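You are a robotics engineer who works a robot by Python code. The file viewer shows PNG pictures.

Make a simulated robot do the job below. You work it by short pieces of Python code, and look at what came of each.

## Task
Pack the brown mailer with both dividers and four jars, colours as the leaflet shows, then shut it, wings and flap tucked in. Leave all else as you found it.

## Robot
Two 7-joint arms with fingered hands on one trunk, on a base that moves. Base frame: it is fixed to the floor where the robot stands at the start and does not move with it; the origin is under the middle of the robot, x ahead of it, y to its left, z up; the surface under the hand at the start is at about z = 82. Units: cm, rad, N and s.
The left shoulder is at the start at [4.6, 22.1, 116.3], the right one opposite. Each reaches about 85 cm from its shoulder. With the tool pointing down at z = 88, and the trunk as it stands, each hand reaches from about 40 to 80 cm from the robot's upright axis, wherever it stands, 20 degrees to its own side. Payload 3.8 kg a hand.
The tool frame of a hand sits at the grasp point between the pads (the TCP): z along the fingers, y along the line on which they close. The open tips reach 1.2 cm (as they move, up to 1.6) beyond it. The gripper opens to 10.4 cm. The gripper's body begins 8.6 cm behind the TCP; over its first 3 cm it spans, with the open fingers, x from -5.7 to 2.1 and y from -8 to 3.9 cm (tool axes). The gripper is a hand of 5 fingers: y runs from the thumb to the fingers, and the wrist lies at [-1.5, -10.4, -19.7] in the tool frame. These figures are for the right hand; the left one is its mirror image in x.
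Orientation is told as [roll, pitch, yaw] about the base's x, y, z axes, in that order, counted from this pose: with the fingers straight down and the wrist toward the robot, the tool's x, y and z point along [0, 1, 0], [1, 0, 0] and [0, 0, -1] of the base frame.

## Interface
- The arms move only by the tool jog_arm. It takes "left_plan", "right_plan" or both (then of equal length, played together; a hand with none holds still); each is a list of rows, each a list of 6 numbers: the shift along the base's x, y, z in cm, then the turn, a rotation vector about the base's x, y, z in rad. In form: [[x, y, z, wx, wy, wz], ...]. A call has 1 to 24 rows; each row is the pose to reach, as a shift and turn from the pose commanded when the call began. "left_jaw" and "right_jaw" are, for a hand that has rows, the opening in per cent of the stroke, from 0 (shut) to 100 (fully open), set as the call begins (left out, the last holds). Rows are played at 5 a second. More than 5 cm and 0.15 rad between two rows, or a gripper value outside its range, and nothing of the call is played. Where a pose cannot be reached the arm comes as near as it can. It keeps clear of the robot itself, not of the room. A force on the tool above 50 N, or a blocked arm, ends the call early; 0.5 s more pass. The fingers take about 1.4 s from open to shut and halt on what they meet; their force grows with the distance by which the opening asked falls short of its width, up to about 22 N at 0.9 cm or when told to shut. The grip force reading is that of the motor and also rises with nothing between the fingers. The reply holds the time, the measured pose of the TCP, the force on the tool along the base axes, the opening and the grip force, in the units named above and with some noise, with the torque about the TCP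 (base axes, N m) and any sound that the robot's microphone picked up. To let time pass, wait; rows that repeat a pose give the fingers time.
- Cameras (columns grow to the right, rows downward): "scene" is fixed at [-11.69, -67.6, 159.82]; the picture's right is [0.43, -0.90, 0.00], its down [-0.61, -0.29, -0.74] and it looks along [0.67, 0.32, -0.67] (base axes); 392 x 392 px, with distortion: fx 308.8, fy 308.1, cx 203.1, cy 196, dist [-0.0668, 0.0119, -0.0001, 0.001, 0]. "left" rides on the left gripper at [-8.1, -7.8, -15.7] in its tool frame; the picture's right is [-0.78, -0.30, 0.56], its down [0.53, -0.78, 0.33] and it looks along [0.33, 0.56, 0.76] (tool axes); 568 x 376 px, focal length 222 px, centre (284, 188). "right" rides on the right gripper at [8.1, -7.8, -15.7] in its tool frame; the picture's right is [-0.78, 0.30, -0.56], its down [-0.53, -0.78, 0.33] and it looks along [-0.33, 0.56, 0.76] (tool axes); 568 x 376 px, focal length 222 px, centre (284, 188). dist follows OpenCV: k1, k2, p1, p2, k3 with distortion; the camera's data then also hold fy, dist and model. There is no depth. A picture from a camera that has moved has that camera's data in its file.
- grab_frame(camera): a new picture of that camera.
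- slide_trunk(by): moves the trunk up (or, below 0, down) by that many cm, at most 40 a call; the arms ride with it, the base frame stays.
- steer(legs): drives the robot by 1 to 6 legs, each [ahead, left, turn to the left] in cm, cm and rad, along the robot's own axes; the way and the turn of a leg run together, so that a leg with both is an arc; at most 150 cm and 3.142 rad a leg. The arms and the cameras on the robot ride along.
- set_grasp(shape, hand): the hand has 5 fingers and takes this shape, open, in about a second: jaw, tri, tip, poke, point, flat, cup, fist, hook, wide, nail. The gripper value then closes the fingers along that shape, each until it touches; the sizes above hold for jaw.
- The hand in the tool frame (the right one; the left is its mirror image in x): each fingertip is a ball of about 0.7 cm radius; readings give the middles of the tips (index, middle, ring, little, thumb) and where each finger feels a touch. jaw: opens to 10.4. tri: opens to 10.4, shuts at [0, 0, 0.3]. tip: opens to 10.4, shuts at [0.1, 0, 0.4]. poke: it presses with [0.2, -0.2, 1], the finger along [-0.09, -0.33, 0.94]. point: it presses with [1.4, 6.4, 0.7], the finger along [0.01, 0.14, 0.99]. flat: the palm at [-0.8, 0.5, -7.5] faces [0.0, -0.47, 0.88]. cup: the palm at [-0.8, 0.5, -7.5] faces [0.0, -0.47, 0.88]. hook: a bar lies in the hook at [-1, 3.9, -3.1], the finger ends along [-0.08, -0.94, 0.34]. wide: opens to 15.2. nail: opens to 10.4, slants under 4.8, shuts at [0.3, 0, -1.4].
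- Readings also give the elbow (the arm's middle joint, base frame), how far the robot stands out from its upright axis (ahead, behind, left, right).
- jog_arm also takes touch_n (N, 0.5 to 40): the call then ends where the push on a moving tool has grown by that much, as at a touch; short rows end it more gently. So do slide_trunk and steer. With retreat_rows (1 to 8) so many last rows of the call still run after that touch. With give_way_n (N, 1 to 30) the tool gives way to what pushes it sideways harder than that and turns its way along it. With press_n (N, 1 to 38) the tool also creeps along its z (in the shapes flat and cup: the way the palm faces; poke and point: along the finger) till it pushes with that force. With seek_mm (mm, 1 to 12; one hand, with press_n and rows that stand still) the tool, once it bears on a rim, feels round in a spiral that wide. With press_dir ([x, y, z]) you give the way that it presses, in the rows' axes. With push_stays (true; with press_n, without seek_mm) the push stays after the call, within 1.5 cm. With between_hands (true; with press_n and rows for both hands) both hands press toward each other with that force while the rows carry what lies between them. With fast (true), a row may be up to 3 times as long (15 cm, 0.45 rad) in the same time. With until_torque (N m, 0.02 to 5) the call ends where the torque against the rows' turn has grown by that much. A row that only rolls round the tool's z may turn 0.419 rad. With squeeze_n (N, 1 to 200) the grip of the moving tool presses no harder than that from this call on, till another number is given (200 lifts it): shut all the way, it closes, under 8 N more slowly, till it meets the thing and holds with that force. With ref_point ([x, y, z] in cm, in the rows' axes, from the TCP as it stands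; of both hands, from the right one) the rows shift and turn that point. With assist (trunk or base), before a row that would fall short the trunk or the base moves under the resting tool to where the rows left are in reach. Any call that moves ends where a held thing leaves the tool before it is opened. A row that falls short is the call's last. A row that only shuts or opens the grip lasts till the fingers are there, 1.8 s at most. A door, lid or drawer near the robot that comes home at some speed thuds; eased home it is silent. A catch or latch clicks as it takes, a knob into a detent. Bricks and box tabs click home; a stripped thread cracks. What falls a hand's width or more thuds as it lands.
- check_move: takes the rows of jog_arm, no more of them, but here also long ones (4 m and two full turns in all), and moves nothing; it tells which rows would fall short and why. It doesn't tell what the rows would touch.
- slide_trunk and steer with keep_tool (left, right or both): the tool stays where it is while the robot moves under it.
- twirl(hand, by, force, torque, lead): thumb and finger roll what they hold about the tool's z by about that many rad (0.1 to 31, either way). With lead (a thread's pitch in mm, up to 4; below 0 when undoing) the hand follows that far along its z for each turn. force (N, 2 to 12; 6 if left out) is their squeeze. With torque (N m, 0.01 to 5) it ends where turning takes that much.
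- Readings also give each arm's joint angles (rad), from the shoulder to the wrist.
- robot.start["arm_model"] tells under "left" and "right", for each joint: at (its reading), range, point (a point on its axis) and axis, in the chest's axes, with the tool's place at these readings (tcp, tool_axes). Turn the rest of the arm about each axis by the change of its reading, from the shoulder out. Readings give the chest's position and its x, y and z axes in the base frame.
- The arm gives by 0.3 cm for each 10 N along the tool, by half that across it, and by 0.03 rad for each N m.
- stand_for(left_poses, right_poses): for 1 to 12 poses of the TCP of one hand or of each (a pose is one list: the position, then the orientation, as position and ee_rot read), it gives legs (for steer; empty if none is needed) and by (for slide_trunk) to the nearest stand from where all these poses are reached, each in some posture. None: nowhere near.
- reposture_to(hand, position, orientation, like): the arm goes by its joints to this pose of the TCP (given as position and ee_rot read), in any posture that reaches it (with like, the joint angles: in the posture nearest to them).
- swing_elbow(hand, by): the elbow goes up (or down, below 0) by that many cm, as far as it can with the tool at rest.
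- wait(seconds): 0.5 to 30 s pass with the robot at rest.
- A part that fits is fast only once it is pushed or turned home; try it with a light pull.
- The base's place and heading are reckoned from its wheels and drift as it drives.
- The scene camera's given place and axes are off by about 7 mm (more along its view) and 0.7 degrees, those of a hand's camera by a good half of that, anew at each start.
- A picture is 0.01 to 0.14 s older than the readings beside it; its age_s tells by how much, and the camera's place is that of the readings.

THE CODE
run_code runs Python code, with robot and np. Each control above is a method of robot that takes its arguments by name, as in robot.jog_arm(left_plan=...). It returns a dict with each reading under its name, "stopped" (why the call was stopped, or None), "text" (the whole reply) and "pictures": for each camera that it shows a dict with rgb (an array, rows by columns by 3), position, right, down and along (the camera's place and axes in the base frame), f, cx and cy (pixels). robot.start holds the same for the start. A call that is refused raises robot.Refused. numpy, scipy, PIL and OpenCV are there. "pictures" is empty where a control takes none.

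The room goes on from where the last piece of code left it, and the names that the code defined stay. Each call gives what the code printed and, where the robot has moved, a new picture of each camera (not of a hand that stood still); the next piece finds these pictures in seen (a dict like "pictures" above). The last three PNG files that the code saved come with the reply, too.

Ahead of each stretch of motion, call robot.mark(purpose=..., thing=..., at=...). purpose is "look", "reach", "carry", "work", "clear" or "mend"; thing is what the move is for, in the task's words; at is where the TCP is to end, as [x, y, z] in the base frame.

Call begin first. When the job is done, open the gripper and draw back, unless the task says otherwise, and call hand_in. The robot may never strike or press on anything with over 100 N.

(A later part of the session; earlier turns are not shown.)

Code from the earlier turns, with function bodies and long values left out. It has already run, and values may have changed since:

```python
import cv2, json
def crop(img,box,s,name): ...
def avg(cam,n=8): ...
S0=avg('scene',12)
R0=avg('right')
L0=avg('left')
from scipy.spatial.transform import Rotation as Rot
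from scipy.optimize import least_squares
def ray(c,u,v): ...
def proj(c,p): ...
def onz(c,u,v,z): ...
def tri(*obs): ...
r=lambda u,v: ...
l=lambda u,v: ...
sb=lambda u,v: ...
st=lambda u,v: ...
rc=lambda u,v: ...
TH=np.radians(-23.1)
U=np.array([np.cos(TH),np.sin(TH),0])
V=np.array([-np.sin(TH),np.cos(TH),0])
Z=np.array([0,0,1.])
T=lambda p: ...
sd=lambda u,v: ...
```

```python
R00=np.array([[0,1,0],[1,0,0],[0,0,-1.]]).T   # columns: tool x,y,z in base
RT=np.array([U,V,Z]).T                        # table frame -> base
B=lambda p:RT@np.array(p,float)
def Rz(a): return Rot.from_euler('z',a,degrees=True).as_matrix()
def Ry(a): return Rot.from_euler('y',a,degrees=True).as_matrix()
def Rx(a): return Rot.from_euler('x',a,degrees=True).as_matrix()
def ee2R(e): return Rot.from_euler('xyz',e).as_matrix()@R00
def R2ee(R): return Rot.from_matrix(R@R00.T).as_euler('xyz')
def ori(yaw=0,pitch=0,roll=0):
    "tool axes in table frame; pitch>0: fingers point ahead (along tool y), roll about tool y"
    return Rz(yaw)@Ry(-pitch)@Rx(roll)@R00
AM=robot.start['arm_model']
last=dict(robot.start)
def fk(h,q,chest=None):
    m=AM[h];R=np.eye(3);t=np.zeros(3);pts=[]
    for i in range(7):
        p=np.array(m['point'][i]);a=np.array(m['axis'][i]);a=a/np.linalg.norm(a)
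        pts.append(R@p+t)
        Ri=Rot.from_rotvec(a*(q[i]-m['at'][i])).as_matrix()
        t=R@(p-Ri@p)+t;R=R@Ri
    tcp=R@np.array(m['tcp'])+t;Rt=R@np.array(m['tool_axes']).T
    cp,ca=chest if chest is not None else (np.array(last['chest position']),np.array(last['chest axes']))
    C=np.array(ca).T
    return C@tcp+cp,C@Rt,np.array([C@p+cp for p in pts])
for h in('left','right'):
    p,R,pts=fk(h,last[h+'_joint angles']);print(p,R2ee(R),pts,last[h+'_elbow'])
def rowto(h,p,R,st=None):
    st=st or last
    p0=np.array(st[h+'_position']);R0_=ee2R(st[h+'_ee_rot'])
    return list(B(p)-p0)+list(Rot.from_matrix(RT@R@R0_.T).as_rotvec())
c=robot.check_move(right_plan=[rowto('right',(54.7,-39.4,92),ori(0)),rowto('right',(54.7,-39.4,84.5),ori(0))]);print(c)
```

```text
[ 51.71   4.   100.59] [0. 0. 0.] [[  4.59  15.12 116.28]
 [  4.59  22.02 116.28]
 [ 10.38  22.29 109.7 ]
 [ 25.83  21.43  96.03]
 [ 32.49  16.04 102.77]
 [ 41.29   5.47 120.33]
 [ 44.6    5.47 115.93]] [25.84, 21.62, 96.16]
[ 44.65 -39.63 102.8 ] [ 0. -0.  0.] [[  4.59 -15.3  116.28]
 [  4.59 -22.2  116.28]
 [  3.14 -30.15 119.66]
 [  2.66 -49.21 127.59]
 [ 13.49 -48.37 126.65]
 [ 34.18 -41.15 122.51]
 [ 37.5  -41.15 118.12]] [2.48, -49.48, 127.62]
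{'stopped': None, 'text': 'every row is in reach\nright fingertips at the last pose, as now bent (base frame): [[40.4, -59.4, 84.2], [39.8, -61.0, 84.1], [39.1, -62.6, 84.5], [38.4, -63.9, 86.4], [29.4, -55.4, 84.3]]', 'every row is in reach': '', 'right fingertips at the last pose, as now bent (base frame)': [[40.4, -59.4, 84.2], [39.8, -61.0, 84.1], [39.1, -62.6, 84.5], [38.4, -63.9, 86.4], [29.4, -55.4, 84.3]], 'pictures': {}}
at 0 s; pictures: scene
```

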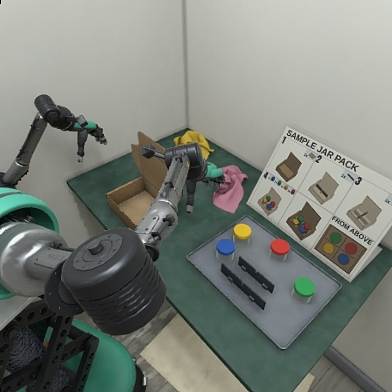

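```python
def ik(h,p,R,q0,w=0.3):
    lo,hi=np.array(AM[h]['range']).T; pb=B(p);Rb=RT@R
    def f(q):
        a,b,_=fk(h,q)
        return np.r_[a-pb,30*Rot.from_matrix(b@Rb.T).as_rotvec(),w*(q-q0)]
    s=least_squares(f,np.clip(q0,lo+.021,hi-.021),bounds=(lo+.02,hi-.02),max_nfev=40)
    return s.x,np.linalg.norm(s.fun[:6])
def curT(h):
    return T(np.array(last[h+'_position'])),RT.T@ee2R(last[h+'_ee_rot'])
def simpath(h,ways,n=6,show=True):
    q=np.array(last[h+'_joint angles']);p0,R0_=curT(h)
    for nm,p,R in ways:
        p=np.array(p,float);rv=Rot.from_matrix(R@R0_.T).as_rotvec();e=0
        for t in np.linspace(0,1,n+1)[1:]:
            q,err=ik(h,p0+(p-p0)*t,Rot.from_rotvec(rv*t).as_matrix()@R0_,q);e=max(e,err)
        pts=fk(h,q)[2]
        if show: print(f'{nm:12s} err {err:.2f}/{e:.2f} q',q,'elb',T(pts[3]).round(0),'wr',T(pts[5]).round(0))
        p0,R0_=p,R
    return q
RW=[('long',(54.7,-39.4,84.5),ori(0)),('longput',(50.4,5,85),ori(0)),('short',(60.4,-39.4,84.5),ori(0)),
 ('hand',(46,-8,104),ori(0,0,90)),('green',(65.7,-51.8,86),ori(0)),('gput',(54,9,86.5),ori(90,0,-20)),('red',(71.7,-38.7,86),ori(20)),('rput',(54,1,86.5),ori(90,0,-20)),('yel',(67.8,-26.9,86),ori(45)),('yput',(47,9,86.5),ori(90))]
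simpath('right',RW)
LW=[('hand',(46,-6,104),ori(0,0,-90)),('up',(47,5,95),ori(-90)),('put',(47,5,85),ori(-90)),('wing',(58,18,98),ori(0)),('flap',(57,5,107),ori(0,30))]
simpath('left',LW)
print(robot.check_move(right_plan=[rowto('right',p,R) for n,p,R in RW[:4]])['text'])
print(robot.check_move(left_plan=[rowto('left',p,R) for n,p,R in LW[:3]])['text'])
print(ori(0,0,90),ori(90,0,-20))
```

```text
long         err 0.00/0.00 q [ 0.64  2.03 -1.23  1.93  1.07 -0.28  0.94] elb [ 20. -46. 126.] wr [ 44. -41. 104.]
longput      err 0.00/0.01 q [ 1.03  0.81 -1.21  2.07  0.46 -1.63  1.52] elb [ 37. -29. 103.] wr [ 40.   3. 105.]
short        err 0.01/0.01 q [ 0.86  1.84 -1.27  1.73  1.29 -0.45  0.61] elb [ 22. -46. 121.] wr [ 50. -41. 104.]
hand         err 0.00/0.01 q [ 2.2   2.32 -2.42  2.41  2.73 -0.28 -0.16] elb [  8. -45. 105.] wr [ 36. -28. 102.]
green        err 0.00/0.00 q [ 1.63  1.65 -1.86  1.12  1.9  -0.62 -0.26] elb [ 25. -45. 115.] wr [ 55. -53. 106.]
gput         err 0.00/0.01 q [ 1.62  0.96 -1.8   1.9   1.19 -0.62 -0.18] elb [ 39. -32. 114.] wr [ 49.  -1. 106.]
red          err 0.01/0.01 q [ 1.56  1.41 -1.76  1.07  2.01 -0.68 -0.49] elb [ 31. -42. 115.] wr [ 62. -44. 106.]
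rput         err 0.00/0.00 q [ 1.59  1.22 -1.77  2.01  1.33 -0.59 -0.43] elb [ 35. -38. 114.] wr [ 49.  -9. 106.]
yel          err 0.00/0.00 q [ 1.55  1.42 -1.72  1.33  2.04 -0.74 -0.71] elb [ 31. -42. 115.] wr [ 61. -35. 106.]
yput         err 0.00/0.00 q [ 1.6   0.97 -1.75  1.91  1.62 -0.72 -0.32] elb [ 39. -32. 114.] wr [ 49.  -1. 106.]
hand         err 0.00/0.00 q [ 0.22 -0.38 -0.45  1.81  0.94 -1.05  0.55] elb [ 5. 13. 90.] wr [ 36.  14. 103.]
up           err 0.00/0.00 q [ 1.07 -0.13 -0.7   1.28  1.15 -1.73 -0.95] elb [ 20.  26. 101.] wr [ 48.  15. 115.]
put          err 0.00/0.00 q [ 0.94 -0.1  -0.77  1.2   1.09 -1.58 -1.09] elb [18. 26. 98.] wr [ 48.  15. 105.]
wing         err 0.00/0.00 q [ 1.07 -0.09 -0.6   1.36  0.32 -1.55  0.29] elb [ 20.  28. 101.] wr [ 48.  19. 118.]
flap         err 0.00/0.00 q [ 0.96 -0.17 -0.83  1.7  -0.07 -1.36  0.59] elb [19. 24. 99.] wr [ 38.   6. 119.]
every row is in reach
right fingertips at the last pose, as now bent (base frame): [[44.6, -27.4, 104.6], [44.7, -27.4, 102.9], [44.5, -27.8, 101.2], [43.6, -29.4, 99.7], [33.8, -22.9, 104.0]]
every row is in reach
left fingertips at the last pose, as now bent (base frame): [[42.3, -18.9, 84.8], [43.8, -19.6, 84.7], [45.3, -20.4, 85.1], [46.8, -20.7, 87.0], [47.4, -8.3, 84.9]]
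[[ 0.  1.  0.]
 [ 0.  0.  1.]
 [ 1.  0. -0.]] [[-0.94  0.    0.34]
 [ 0.    1.   -0.  ]
 [-0.34  0.   -0.94]]
at 0 s; pictures: scene
```

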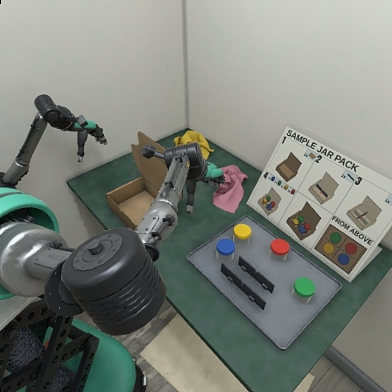

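```python
from scipy.spatial.transform import Slerp
from scipy.interpolate import PchipInterpolator
cmd={h:curT(h) for h in('left','right')}
LOG=[]
def upd(res,show=('left','right')):
    for k,v in res.items():
        if k!='pictures': last[k]=v
    LOG.append({k:v for k,v in res.items() if k!='pictures'})
    known=('_position','_ee_rot','_force','_wrist_torque','_finger_gap','_grip_force','_shape','_fingertips','_joint angles','_elbow')
    for h in show:
        if h+'_position' not in res: continue
        p,R=curT(h)
        print(h,'p',p,'eul',np.degrees(Rot.from_matrix(R@R00.T).as_euler('xyz')).round(1),'F',T(np.array(res[h+'_force'])),'tq',res[h+'_wrist_torque'],'gap',res[h+'_finger_gap'],'grip',res[h+'_grip_force'],'elb',T(np.array(res[h+'_elbow'])).round(0),'q',res[h+'_joint angles'])
    for ln in res['text'].split('\n'):
        k=ln.split(':')[0]
        if k.endswith(known) or k in('clock','trunk travel left (down, up)','robot x, y, heading','stands out','chest position','chest axes'): continue
        print('  |',ln)
    if res['stopped']: print('STOPPED',res['stopped'])
    return res
def curve(h,ways,N=200):
    p0,R0_=cmd[h];ps=[p0]+[np.array(w[0],float) for w in ways];Rs=[R0_]+[w[1] for w in ways]
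    d=[max(np.linalg.norm(ps[i+1]-ps[i]),30*Rot.from_matrix(Rs[i+1]@Rs[i].T).magnitude(),1e-3) for i in range(len(ways))]
    s=np.r_[0,np.cumsum(d)];s/=s[-1]
    fp=PchipInterpolator(s,np.array(ps)) if len(ways)>1 else (lambda t:ps[0]+np.outer(t,ps[1]-ps[0]))
    fr=Slerp(s,Rot.from_matrix(np.array(Rs)))
    return lambda t:(fp(t),fr(np.clip(t,0,1)).as_matrix())
def ease(n,e=0.5):
    t=np.arange(1,n+1)/n; return np.clip((1-e)*t+e*(0.5-0.5*np.cos(np.pi*t)),0,1)
def torows(h,ps,Rs):
    p0,R0_=cmd[h]
    return [list(map(float,np.r_[B(p-p0),RT@Rot.from_matrix(R@R0_.T).as_rotvec()])) for p,R in zip(ps,Rs)]
def okstep(h,ps,Rs,step,rot):
    P_=np.vstack([cmd[h][0],ps]);R_=[cmd[h][1]]+list(Rs)
    return np.linalg.norm(np.diff(P_,axis=0),axis=1).max()<=step and max(Rot.from_matrix(R_[i+1]@R_[i].T).magnitude() for i in range(len(Rs)))<=rot
def plan(left=None,right=None,step=4.6,rot=0.145,n=None,e=0.5,hold=0):
    cs={h:curve(h,w) for h,w in(('left',left),('right',right)) if w}
    for k in range(n or 1,80):
        out={h:c(ease(k,e)) for h,c in cs.items()}
        if all(okstep(h,*out[h],step,rot) for h in out): break
    return {h:(np.array(list(p)+[p[-1]]*hold),list(R)+[R[-1]]*hold) for h,(p,R) in out.items()}
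def play(pl,lj=None,rj=None,**kw):
    n=len(next(iter(pl.values()))[0]);m=int(np.ceil(n/24));cuts=np.linspace(0,n,m+1).round().astype(int)
    for a,b in zip(cuts[:-1],cuts[1:]):
        args={h+'_plan':torows(h,p[a:b],R[a:b]) for h,(p,R) in pl.items()}
        if lj is not None: args['left_jaw']=lj
        if rj is not None: args['right_jaw']=rj
        res=robot.jog_arm(**args,**kw);upd(res,show=tuple(pl))
        for h,(p,R) in pl.items():
            pm,Rm=curT(h)
            if res['stopped'] or 'press_n' in kw or 'give_way_n' in kw or np.linalg.norm(pm-p[b-1])>0.8: cmd[h]=(pm,Rm)
            else: cmd[h]=(p[b-1].copy(),R[b-1])
        if res['stopped']: break
    return res
def go(left=None,right=None,lj=None,rj=None,step=4.6,rot=0.145,n=None,e=0.5,hold=0,**kw):
    return play(plan(left,right,step,rot,n,e,hold),lj,rj,**kw)
def chk(left=None,right=None):
    args={}
    for h,w in(('left',left),('right',right)):
        if w:
            p,R=curve(h,w)(np.arange(1,13)/12);args[h+'_plan']=torows(h,p,R)
    print(robot.check_move(**args)['text'])
def mark(purpose,thing,p): robot.mark(purpose=purpose,thing=thing,at=[float(x) for x in B(p)])
mark('reach','long divider',(54.7,-41.8,84.6))
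upd(robot.set_grasp(shape='tri',hand='right'),('right',));print(last['right_fingertips'])
go(right=[((54.7,-41.8,93),ori(0))],rj=32);print(last['right_fingertips'])
R1=avg('right');S1=avg('scene')
crop(R1['rgb'],(140,90,420,330),4.5,'a.png')
```

```text
right p [ 56.57 -18.86 102.73] eul [ 0.   0.1 23.1] F [0.47 0.42 0.1 ] tq [-0.01, 0.01, 0.0] gap 10.22 grip 0.0 elb [ 22. -45. 128.] q [0.531, 2.005, -0.424, 2.117, 1.639, -0.785, 0.476]
[[0.89, 5.79, 0.27], [-0.89, 5.91, 0.38], [-2.41, -0.76, -4.99], [-3.71, -1.02, -5.62], [0.01, -5.96, 0.2]]
right p [ 54.63 -41.97  92.73] eul [-0.1  0.1  0.1] F [ 1.02 -0.11 -0.7 ] tq [0.0, -0.01, -0.02] gap 3.19 grip 0.0 elb [ 16. -45. 129.] q [0.737, 2.197, -1.173, 1.932, 1.721, -0.379, 0.323]
  | right joints allow a turn about the tool's z of: [0.0, 0.0]
[[0.94, 2.37, 0.43], [-0.86, 2.44, 0.45], [-2.51, -0.67, -5.49], [-3.74, -0.86, -6.17], [0.03, -2.37, 0.27]]
at 3 s; pictures: scene, right, a.png
```

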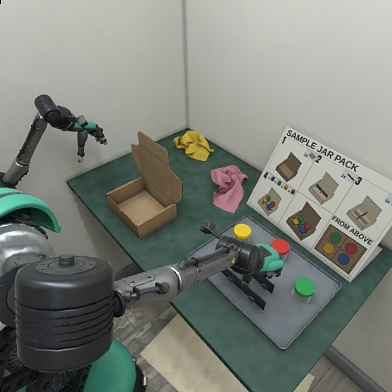

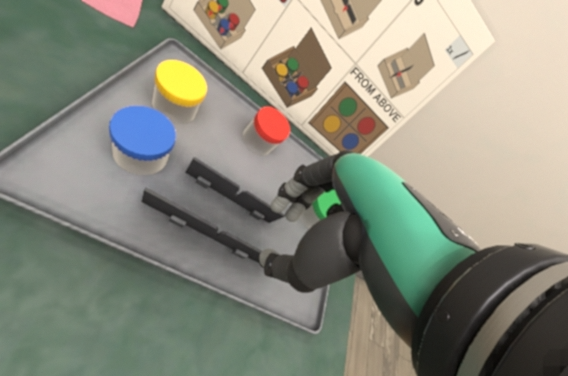

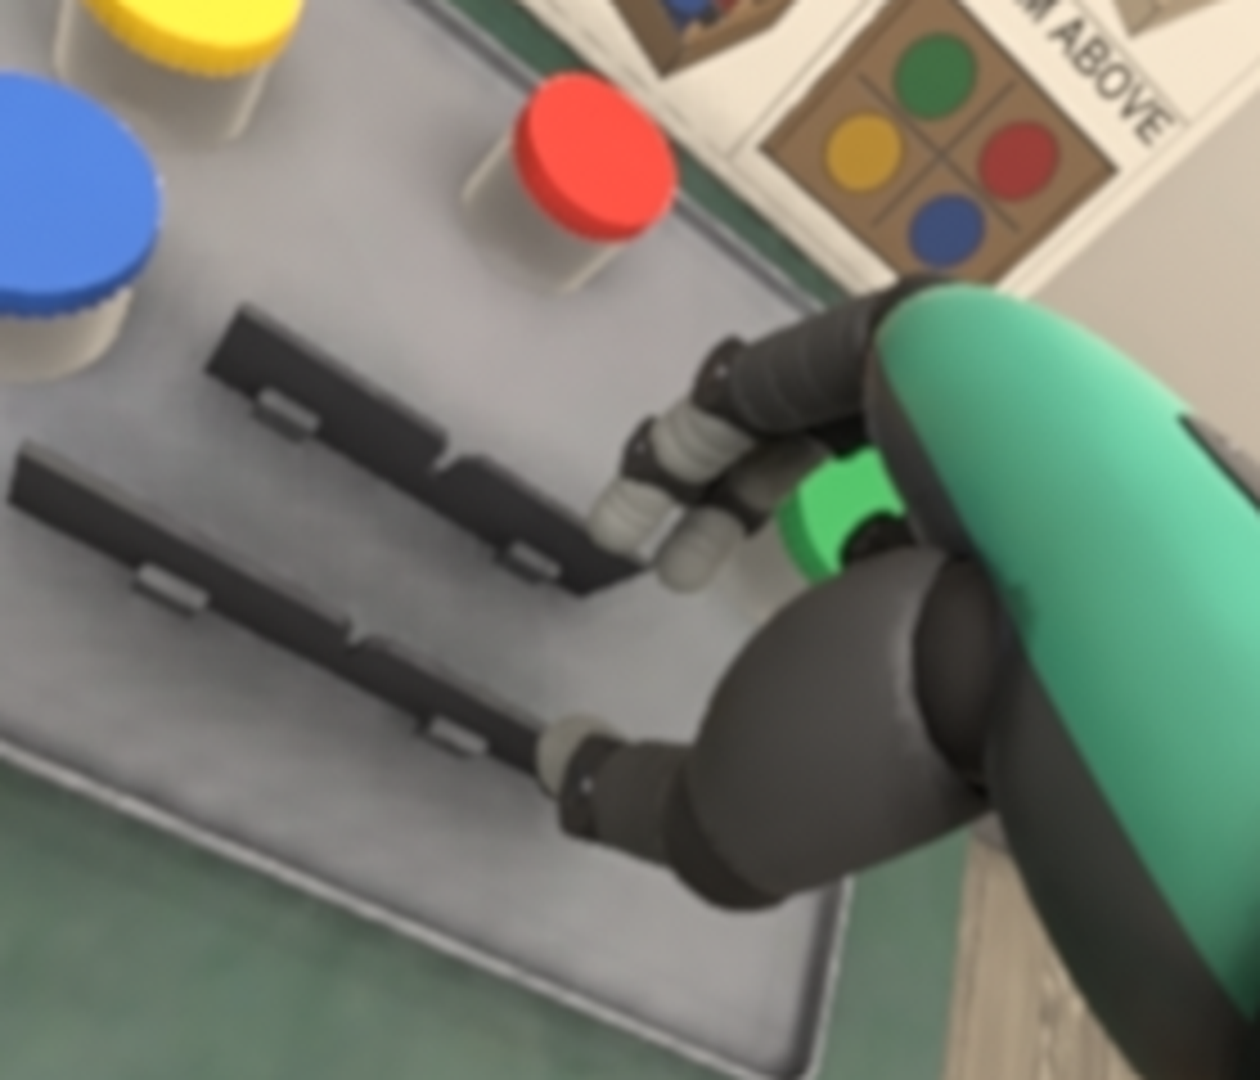

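```python
def gam(img,g=0.55,lo=20,hi=200): return (np.clip((np.asarray(img,float)-lo)/(hi-lo),0,1)**g*255).astype(np.uint8)
R1=avg('right',16)
crop(gam(R1['rgb']),(135,150,295,270),8,'a.png')
crop(S1['rgb'],(95,120,205,245),9,'b.png')
crop(R1['rgb'],(180,0,500,160),4,'c.png')
```

```text
at 3 s; pictures: a.png, b.png, c.png
```

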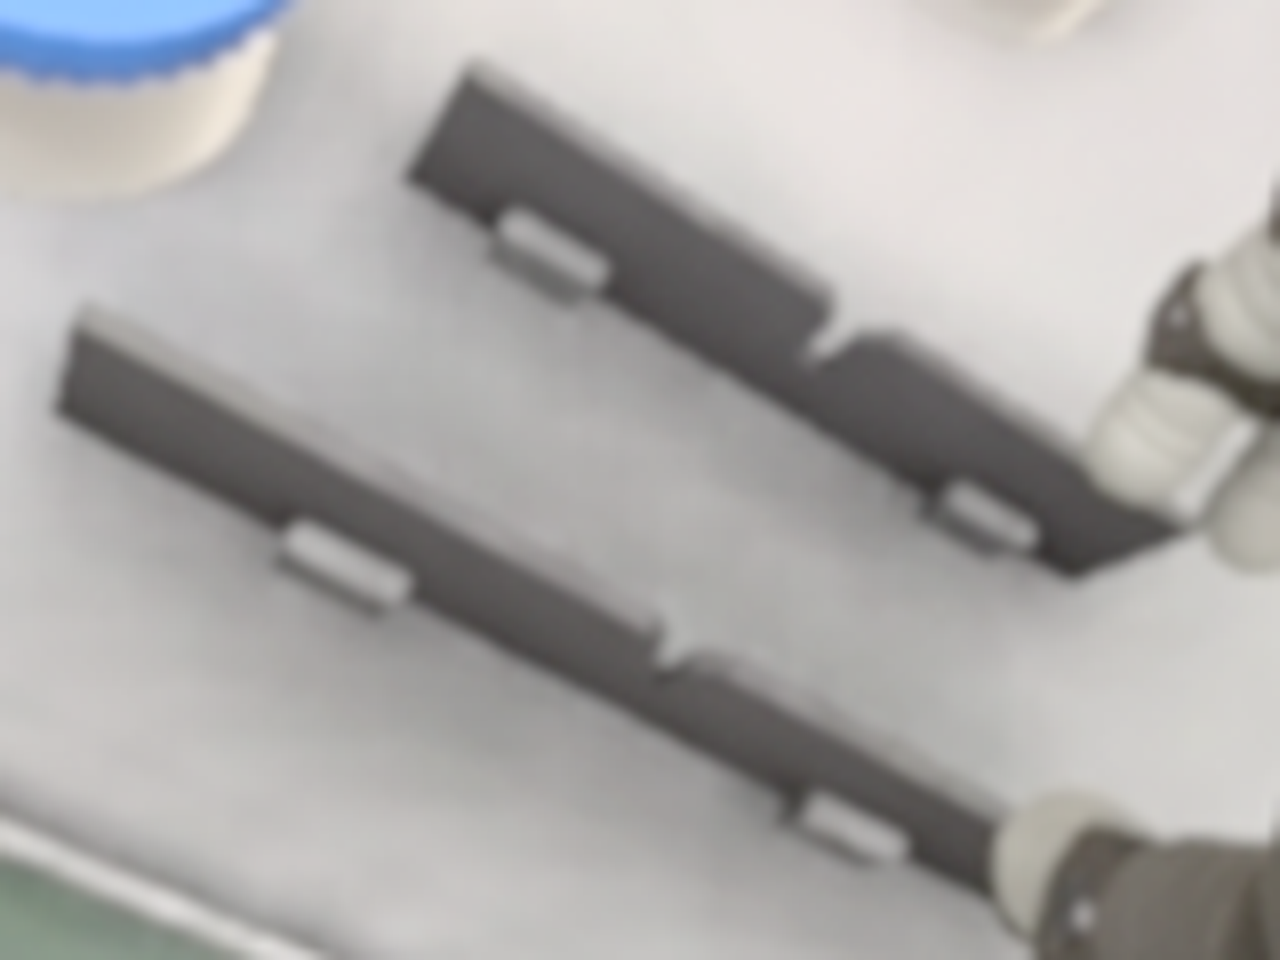

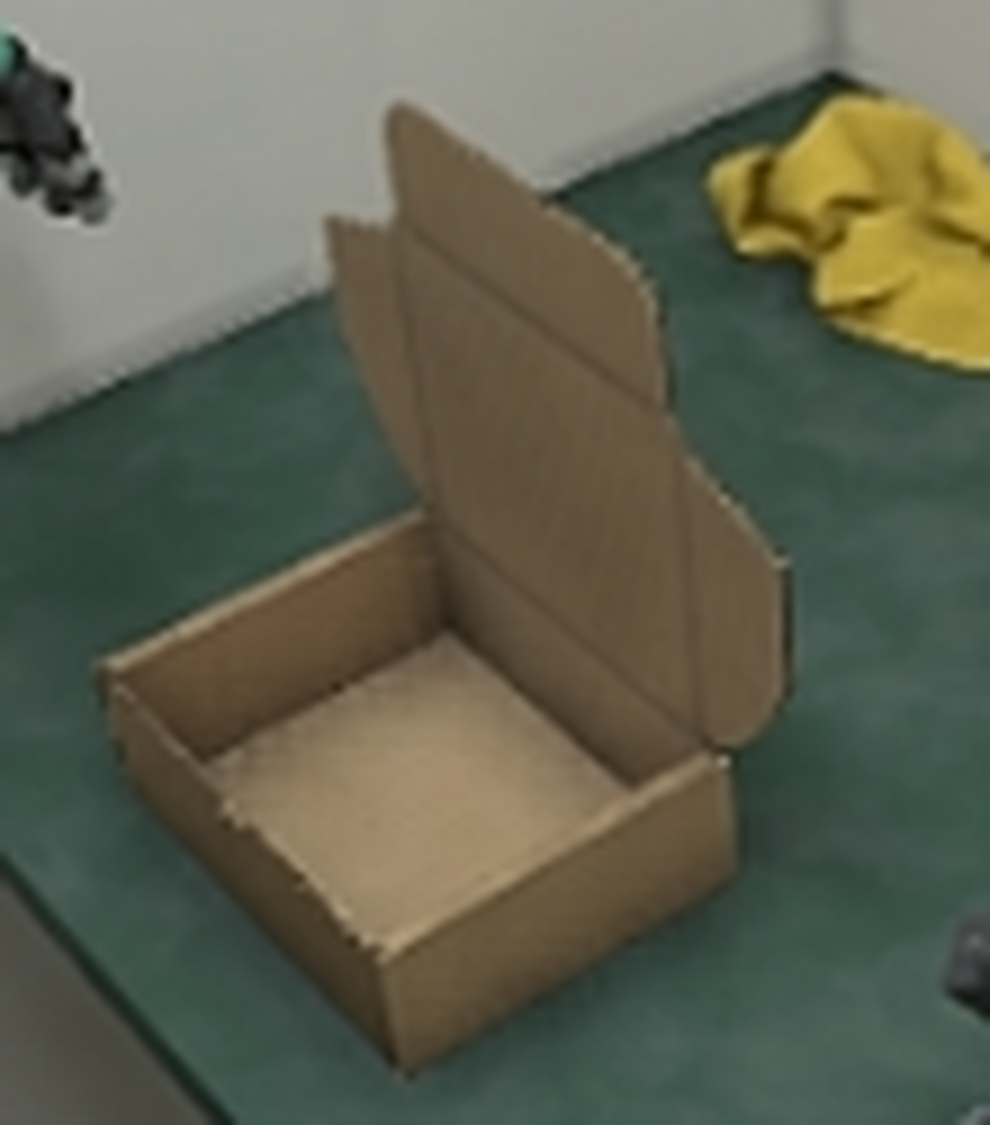

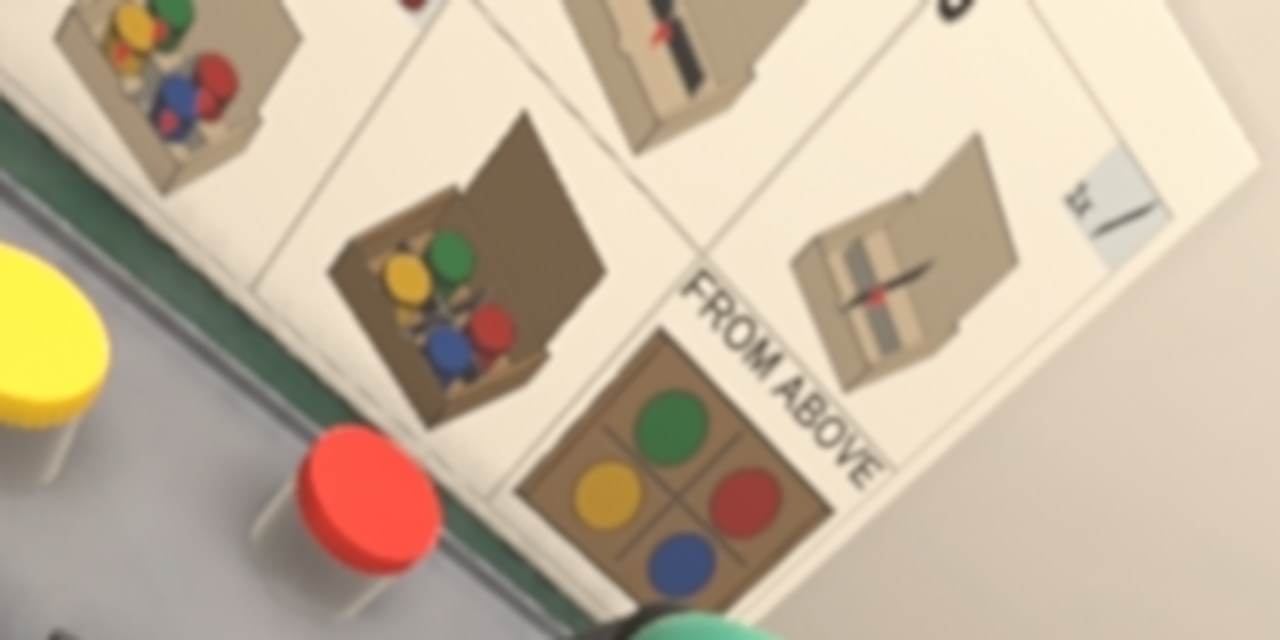

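```python
# bundle adjustment: cameras get a small mount correction (in their own axes)
CAL={k:np.zeros(6) for k in('scene','right','left')}
def cc(c,kind,cal=None):
    "corrected camera in the table frame"
    x=(cal or CAL)[kind];M=np.array([c['right'],c['down'],c['along']]).T
    u_,s_,v_=np.linalg.svd(M);M=u_@v_
    M2=RT.T@M@Rot.from_rotvec(x[3:]).as_matrix();d=dict(c)
    d['position']=RT.T@(np.array(c['position'])+M@x[:3]);d['right'],d['down'],d['along']=M2.T;return d
VIEW={'S':(S1,'scene'),'R0':(R0,'right'),'L0':(L0,'left'),'R1':(R1,'right')}
r1=lambda u,v:(135+u/8,150+v/8); r1b=lambda u,v:(140+u/4.5,90+v/4.5); s1=lambda u,v:(95+u/9,120+v/9)
# model parameters
PAR=dict(bu=50.45,bv=4.97,ba=0.,hw=10.,hd=7.5,zt=81.8,H=6.3,wt=1.0,ft=.35, lu=54.6,lv=-39.3,ll=8.4,su=60.3,sv=-39.3,sl=6.6,dz0=82.,dh=3.8,dt=.35,da=0.)
def bx(p,a,b,z): 
    t=np.radians(p['ba']);return np.array([p['bu']+a*np.cos(t)-b*np.sin(t),p['bv']+a*np.sin(t)+b*np.cos(t),z])
def dv(p,k,side,end,top):
    t=np.radians(p['da']);a=side*p['dt']/2;b=end*p[k+'l']
    return np.array([p[k+'u']+a*np.cos(t)-b*np.sin(t),p[k+'v']+a*np.sin(t)+b*np.cos(t),p['dz0']+top*p['dh']])
MOD=dict(BLt=lambda p:bx(p,p['hd'],p['hw'],p['zt']+p['H']),FLt=lambda p:bx(p,-p['hd'],p['hw'],p['zt']+p['H']),
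 BRt=lambda p:bx(p,p['hd'],-p['hw'],p['zt']+p['H']),FRt=lambda p:bx(p,-p['hd'],-p['hw'],p['zt']+p['H']),
 FRb=lambda p:bx(p,-p['hd'],-p['hw'],p['zt']),BRb=lambda p:bx(p,p['hd'],-p['hw'],p['zt']),
 BLf=lambda p:bx(p,p['hd']-p['ft'],p['hw']-p['wt'],p['zt']+p['ft']))
for k in 'ls':
  for sn,sd_ in(('n',-1),('f',1),('m',0)):
    for en,e_ in(('L',1),('R',-1),('C',0)):
      for tn,t_ in(('t',1),('b',0)):
        MOD[k+sn+en+tn]=(lambda k,a,b,c:(lambda p:dv(p,k,a,b,c)))(k,sd_,e_,t_)
OBS=[('R0','BLf',r(333,347)),('L0','BLf',l(518,750)),('S','BLf',s1(447,630)),('R0','spot',r(153,630)),('L0','spot',l(905,990)),
('R0','BLt',r(297,168)),('L0','BLt',l(450,663)),('L0','FLt',l(563,1235)),('S','FLt',s1(100,663)),('R0','BRt',r(757,737)),('S','BRt',s1(730,762)),
('R0','FRt',r(80,1058)),('S','FRt',s1(385,958)),('R0','FRb',r(170,1100)),('S','FRb',s1(405,1078)),('S','BRb',s1(741,866)),('R0','BRb',r(735,805)),
('L0','wL1',l(153,463)),('S','wL1',s1(326,217)),('R0','wR1',r(970,657)),('S','wR1',s1(790,563)),('R0','wR2',r(895,765)),('S','wR2',s1(790,690)),
('R0','ytip',r(1025,262)),('L0','ytip',l(403,146)),('R0','ptip',r(1213,840)),('S','ptip',sb(868,517)),('R1','ptip',(133,26.5)),
('R0','tBL',rc(655,90)),('S','tBL',st(458,90)),('R1','tBL',(171,39)),('R0','tFL',rc(58,665)),('S','tFL',st(100,345)),
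('R1','snLt',r1(465,72)),('R1','sfLt',r1(480,55)),('R1','snLb',r1(403,178)),('R1','snRb',r1(1075,580)),('R1','snRt',r1(1190,528)),('R1','smCt',r1(862,315)),
('R1','lnLt',r1(75,318)),('R1','lfLt',r1(85,298)),('R1','lnLb',r1(53,410)),('R1','lmCt',r1(685,630)),
('S','lmLt',sd(240,325)),('S','lnLb',sd(220,432)),('S','lmRt',sd(857,880)),('S','lnRb',sd(820,985)),('S','smLt',sd(490,226)),('S','snLb',sd(463,345)),('S','smRt',sd(978,632)),('S','snRb',sd(938,752)),
('R0','smRt',rc(903,1000)),('R0','snRb',rc(815,968)),('R0','lnLb',rc(425,790)),('R0','lmLt',rc(490,806)),
('S','red',st(661,275)),('R1','red',r1b(602,150)),('S','green',st(808,515)),('R0','green',rc(1105,985)),('S','yellow',st(435,182)),('R1','yellow',(181.5,80)),('S','blue',st(335,276)),('R1','blue',(142,130))]
FREE={}
def bundle(verbose=True):
    global CAL
    names=sorted({n for _,n,_ in OBS if n not in MOD})
    for n in names:
        if n not in FREE: FREE[n]=tri(*[(cc(*VIEW[v]),uv) for v,m,uv in OBS if m==n])[0]
    ks=list(PAR);x0=np.r_[CAL['scene'],CAL['right'],CAL['left'],[PAR[k] for k in ks],np.ravel([FREE[n] for n in names])]
    sig=np.r_[[.5,.5,.9,.009,.009,.009],[.25,.25,.4,.005,.005,.005],[.25,.25,.4,.005,.005,.005]]
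    p0=dict(PAR)
    def un(x): return dict(scene=x[:6],right=x[6:12],left=x[12:18]),dict(zip(ks,x[18:18+len(ks)])),dict(zip(names,x[18+len(ks):].reshape(-1,3)))
    def f(x):
        cal,p,fr=un(x);cs={v:cc(*VIEW[v],cal) for v in VIEW}
        e=[(proj(cs[v],MOD[n](p) if n in MOD else fr[n])-uv)/.6 for v,n,uv in OBS]
        return np.r_[np.ravel(e),x[:18]/sig,(p['ft']-.33)/.05,[(p[k]-p0[k])/5 for k in ks]]
    s=least_squares(f,x0,loss='soft_l1');cal,p,fr=un(s.x);CAL=cal;PAR.update(p);FREE.update(fr)
    e=s.fun[:2*len(OBS)].reshape(-1,2)*.6
    if verbose:
        print('rms',np.sqrt((e**2).mean()),[(o[:2],x.round(1)) for o,x in zip(OBS,e) if np.abs(x).max()>1.2])
        print({k:(v[:3].round(2),np.degrees(v[3:]).round(2)) for k,v in CAL.items()});print({k:round(float(v),2) for k,v in PAR.items()});print(FREE)
bundle()
crop(R1['rgb'],(90,30,310,190),5,'a.png')
```

```text
rms 0.3237419236958012 [(('R0', 'BLf'), array([ 1.2, -0.2])), (('R0', 'BRb'), array([-1.4,  0.7]))]
{'scene': (array([-0.24,  0.17,  1.55]), array([-0.02, -0.12, -0.36])), 'right': (array([ 0.15, -0.09,  0.06]), array([ 0.04, -0.03,  0.03])), 'left': (array([ 0.07, -0.06, -0.02]), array([ 0.02, -0.02, -0.11]))}
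{'bu': 50.61, 'bv': 4.95, 'ba': 0.34, 'hw': 9.97, 'hd': 7.54, 'zt': 81.97, 'H': 6.1, 'wt': 1.06, 'ft': 0.39, 'lu': 54.59, 'lv': -38.86, 'll': 8.11, 'su': 60.1, 'sv': -38.92, 'sl': 6.38, 'dz0': 81.96, 'dh': 3.81, 'dt': 0.27, 'da': 0.11}
{'blue': array([ 59.38, -27.25,  86.18]), 'green': array([ 65.04, -51.06,  87.16]), 'ptip': array([ 74.28, -16.46,  81.92]), 'red': array([ 70.93, -38.28,  87.15]), 'spot': array([49.14,  6.75, 81.89]), 'tBL': array([ 76.13, -20.58,  82.8 ]), 'tFL': array([ 49.78, -20.82,  82.67]), 'wL1': array([ 57.81,  19.  , 100.02]), 'wR1': array([58.31, -9.1 , 99.86]), 'wR2': array([58.03, -9.16, 94.44]), 'yellow': array([ 67.27, -26.58,  86.83]), 'ytip': array([87.82, 13.39, 81.44])}
at 3 s; pictures: a.png
```

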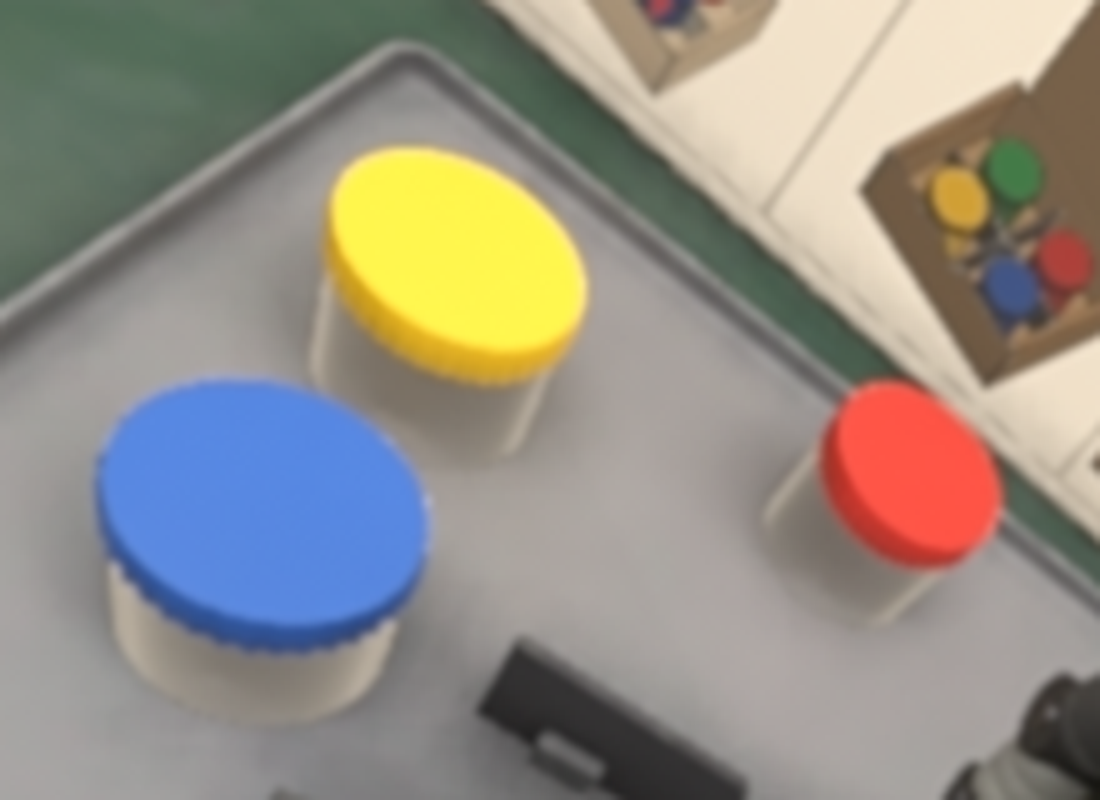

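```python
mark('reach','long divider',(54.6,-41.2,84.9))
go(right=[((54.6,-41.3,88),ori(0)),((54.6,-41.2,84.9),ori(0))],rj=24,step=2.5)
go(right=[cmd['right']],rj=0,n=1,squeeze_n=10);print(last['right_fingertips'])
R2=avg('right');crop(gam(R2['rgb'],.7),(60,100,400,340),3.7,'a.png')
```

```text
right p [ 54.54 -41.15  84.87] eul [-0.1  0.1  0.1] F [-0.09 -0.04 -0.2 ] tq [-0.04, 0.02, 0.01] gap 2.48 grip 0.1 elb [ 19. -45. 126.] q [0.625, 2.053, -1.243, 1.895, 1.241, -0.23, 0.768]
  | right joints allow a turn about the tool's z of: [2.793, 0.0]
right p [ 54.51 -41.25  85.01] eul [-0.1  0.1  0.1] F [ 0.44  2.03 -0.3 ] tq [-0.03, -0.01, 0.03] gap 0.13 grip 9.2 elb [ 19. -45. 126.] q [0.625, 2.056, -1.243, 1.895, 1.244, -0.227, 0.764]
  | left_mean force: [0.06, -0.04, -0.1]
  | right_mean force: [0.68, -0.22, 0.26]
  | right_touch: [[0.8, 0.14, 0.29], [-0.81, 0.33, 1.07], -, -, [-0.04, -0.2, 0.29]]
  | right joints allow a turn about the tool's z of: [2.793, 0.0]
[[0.77, 0.59, 0.33], [-0.86, 0.59, 0.5], [-2.51, -0.63, -6.38], [-3.69, -0.69, -6.9], [-0.03, -0.71, 0.22]]
at 7 s; pictures: scene, right, a.png
```

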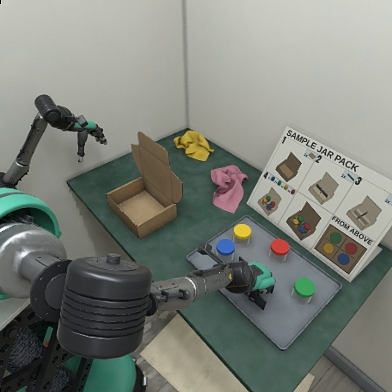

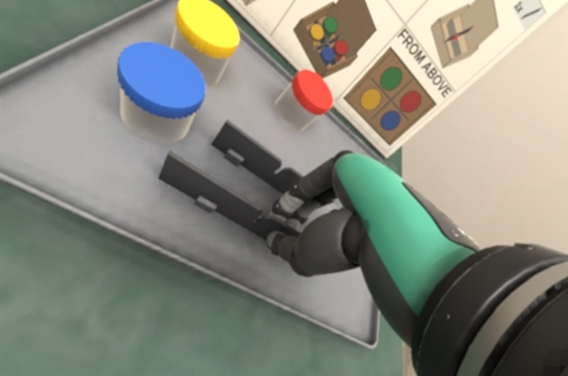

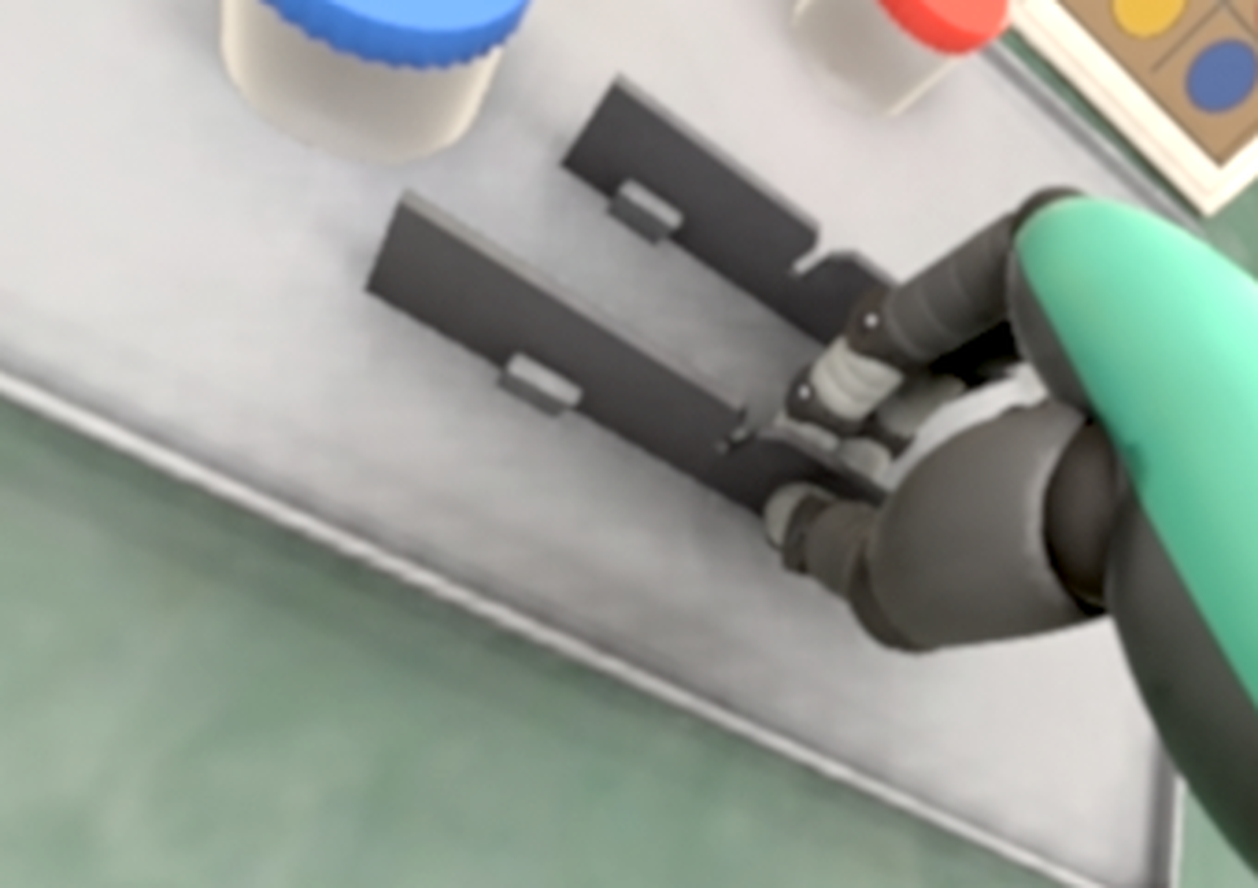

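```python
G2=curT('right')
mark('carry','long divider',(50.6,2.6,85.3))
go(right=[((54.55,-41.2,87.2),ori(0)),((54.3,-40.5,90.5),ori(0)),((51.5,-28,95),ori(0)),((50.5,-5,94.5),ori(0)),((50.5,2.6,92.5),ori(0))],step=3.8,e=0.8);print(last['right_fingertips'])
R3=avg('right');L3=avg('left');G3=curT('right')
crop(gam(R3['rgb'],.7),(60,100,400,340),3.7,'a.png')
crop(gam(L3['rgb'],.7),(368,100,568,300),5,'b.png')
```

```text
right p [50.33  2.46 92.54] eul [ 0.  -0.1  0.1] F [ 0.92 -0.37 -0.7 ] tq [0.02, -0.03, 0.0] gap 0.0 grip 9.5 elb [ 35. -29. 101.] q [0.834, 0.761, -0.782, 2.201, 0.454, -1.857, 1.265]
  | right joints allow a turn about the tool's z of: [1.571, -4.363]
[[0.94, 0.38, 0.31], [-0.83, 0.31, 0.34], [-2.52, -0.37, -6.52], [-3.75, -0.48, -7.09], [0.02, -0.36, 0.15]]
at 11 s; pictures: scene, right, a.png, b.png
```

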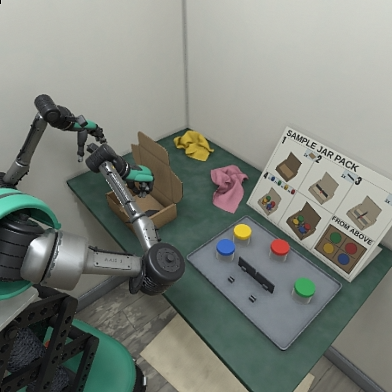

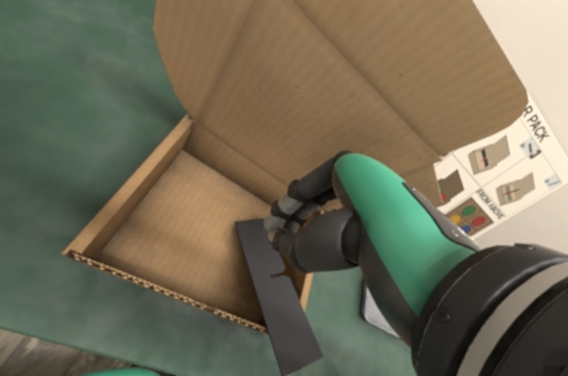

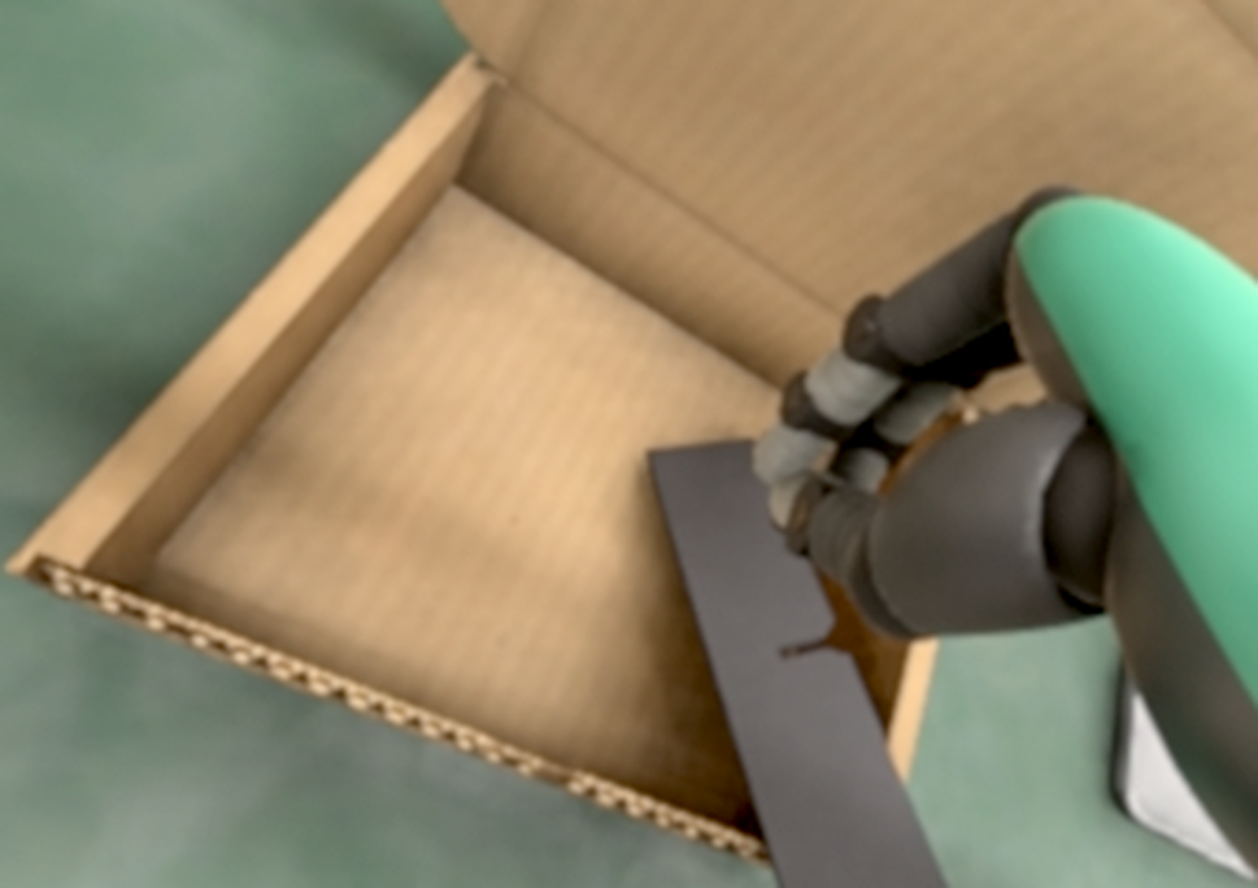

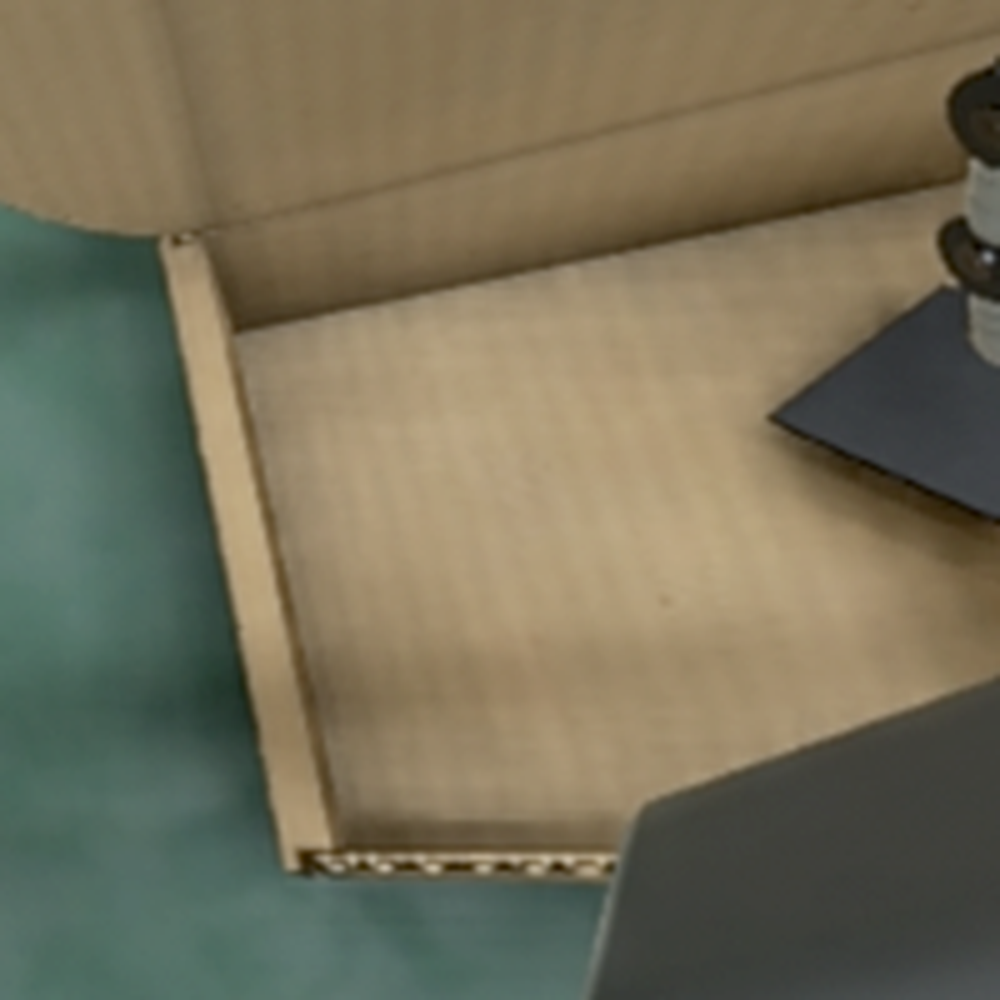

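```python
print(LOG[-1]['text']);print(LOG[-2]['text'])
S3=avg('scene')
crop(gam(R3['rgb'],.7),(200,190,360,376),6,'a.png')
crop(S3['rgb'],(95,140,205,245),9,'b.png')
crop(L3['rgb'],(284,0,568,376),3,'c.png')
```

```text
clock: 11.3
left_position: [51.76, 4.02, 100.52]
left_ee_rot: [0.0, 0.0, 0.001]
left_force: [-0.5, 1.1, 0.1]
left_wrist_torque: [0.01, 0.01, 0.01]
left_finger_gap: 10.39
left_grip_force: 0.0
left_shape: jaw
left_fingertips: [[-0.57, 5.77, 0.29], [1.12, 5.99, 0.44], [2.75, 5.95, -0.02], [4.26, 5.69, -1.92], [-0.02, -5.9, 0.22]]
left_joint angles: [0.852, 0.028, -0.515, 1.923, 0.068, -1.979, 0.539]
left_elbow: [25.88, 21.44, 96.02]
right_position: [47.26, -17.48, 92.54]
right_ee_rot: [0.0, -0.002, -0.402]
right_force: [0.7, -0.7, -0.7]
right_wrist_torque: [0.02, -0.03, 0.0]
right_finger_gap: 0.0
right_grip_force: 9.5
right_shape: tri
right_fingertips: [[0.94, 0.38, 0.31], [-0.83, 0.31, 0.34], [-2.52, -0.37, -6.52], [-3.75, -0.48, -7.09], [0.02, -0.36, 0.15]]
right_joint angles: [0.834, 0.761, -0.782, 2.201, 0.454, -1.857, 1.265]
right_elbow: [20.87, -40.9, 100.52]
right joints allow a turn about the tool's z of: [1.571, -4.363]
trunk travel left (down, up): [-24.0, 21.7]
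robot x, y, heading: [-0.26, 0.29, -0.001]
stands out: [59.3, 31.6, 30.1, 48.1]
chest position: [0.71, 0.09, 116.48]
chest axes: [[0.992, 0.0, -0.126], [0.0, 1.0, 0.0001], [0.126, -0.0001, 0.992]]
clock: 6.5
left_position: [51.81, 3.99, 100.46]
left_ee_rot: [0.0, 0.0, 0.001]
left_force: [0.0, -0.2, 0.3]
left_mean force: [0.06, -0.04, -0.1]
left_wrist_torque: [0.02, 0.01, -0.03]
left_finger_gap: 10.39
left_grip_force: 0.1
left_shape: jaw
left_fingertips: [[-0.57, 5.77, 0.29], [1.12, 5.99, 0.44], [2.75, 5.95, -0.02], [4.26, 5.69, -1.92], [-0.02, -5.9, 0.22]]
left_joint angles: [0.848, 0.028, -0.517, 1.922, 0.068, -1.974, 0.541]
left_elbow: [25.94, 21.36, 95.99]
right_position: [33.96, -59.33, 85.01]
right_ee_rot: [-0.001, 0.001, -0.401]
right_force: [1.2, 1.7, -0.3]
right_mean force: [0.68, -0.22, 0.26]
right_wrist_torque: [-0.03, -0.01, 0.03]
right_finger_gap: 0.13
right_grip_force: 9.2
right_shape: tri
right_fingertips: [[0.77, 0.59, 0.33], [-0.86, 0.59, 0.5], [-2.51, -0.63, -6.38], [-3.69, -0.69, -6.9], [-0.03, -0.71, 0.22]]
right_touch: [[0.8, 0.14, 0.29], [-0.81, 0.33, 1.07], -, -, [-0.04, -0.2, 0.29]]
right_joint angles: [0.625, 2.056, -1.243, 1.895, 1.244, -0.227, 0.764]
right_elbow: [0.08, -49.31, 126.46]
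right joints allow a turn about the tool's z of: [2.793, 0.0]
trunk travel left (down, up): [-24.0, 21.7]
robot x, y, heading: [-0.26, 0.29, -0.001]
stands out: [59.4, 31.6, 30.1, 66.0]
chest position: [0.69, -0.11, 116.7]
chest axes: [[0.9921, 0.0001, -0.1251], [0.0, 1.0, 0.0002], [0.1251, -0.0002, 0.9921]]
at 11 s; pictures: a.png, b.png, c.png
```

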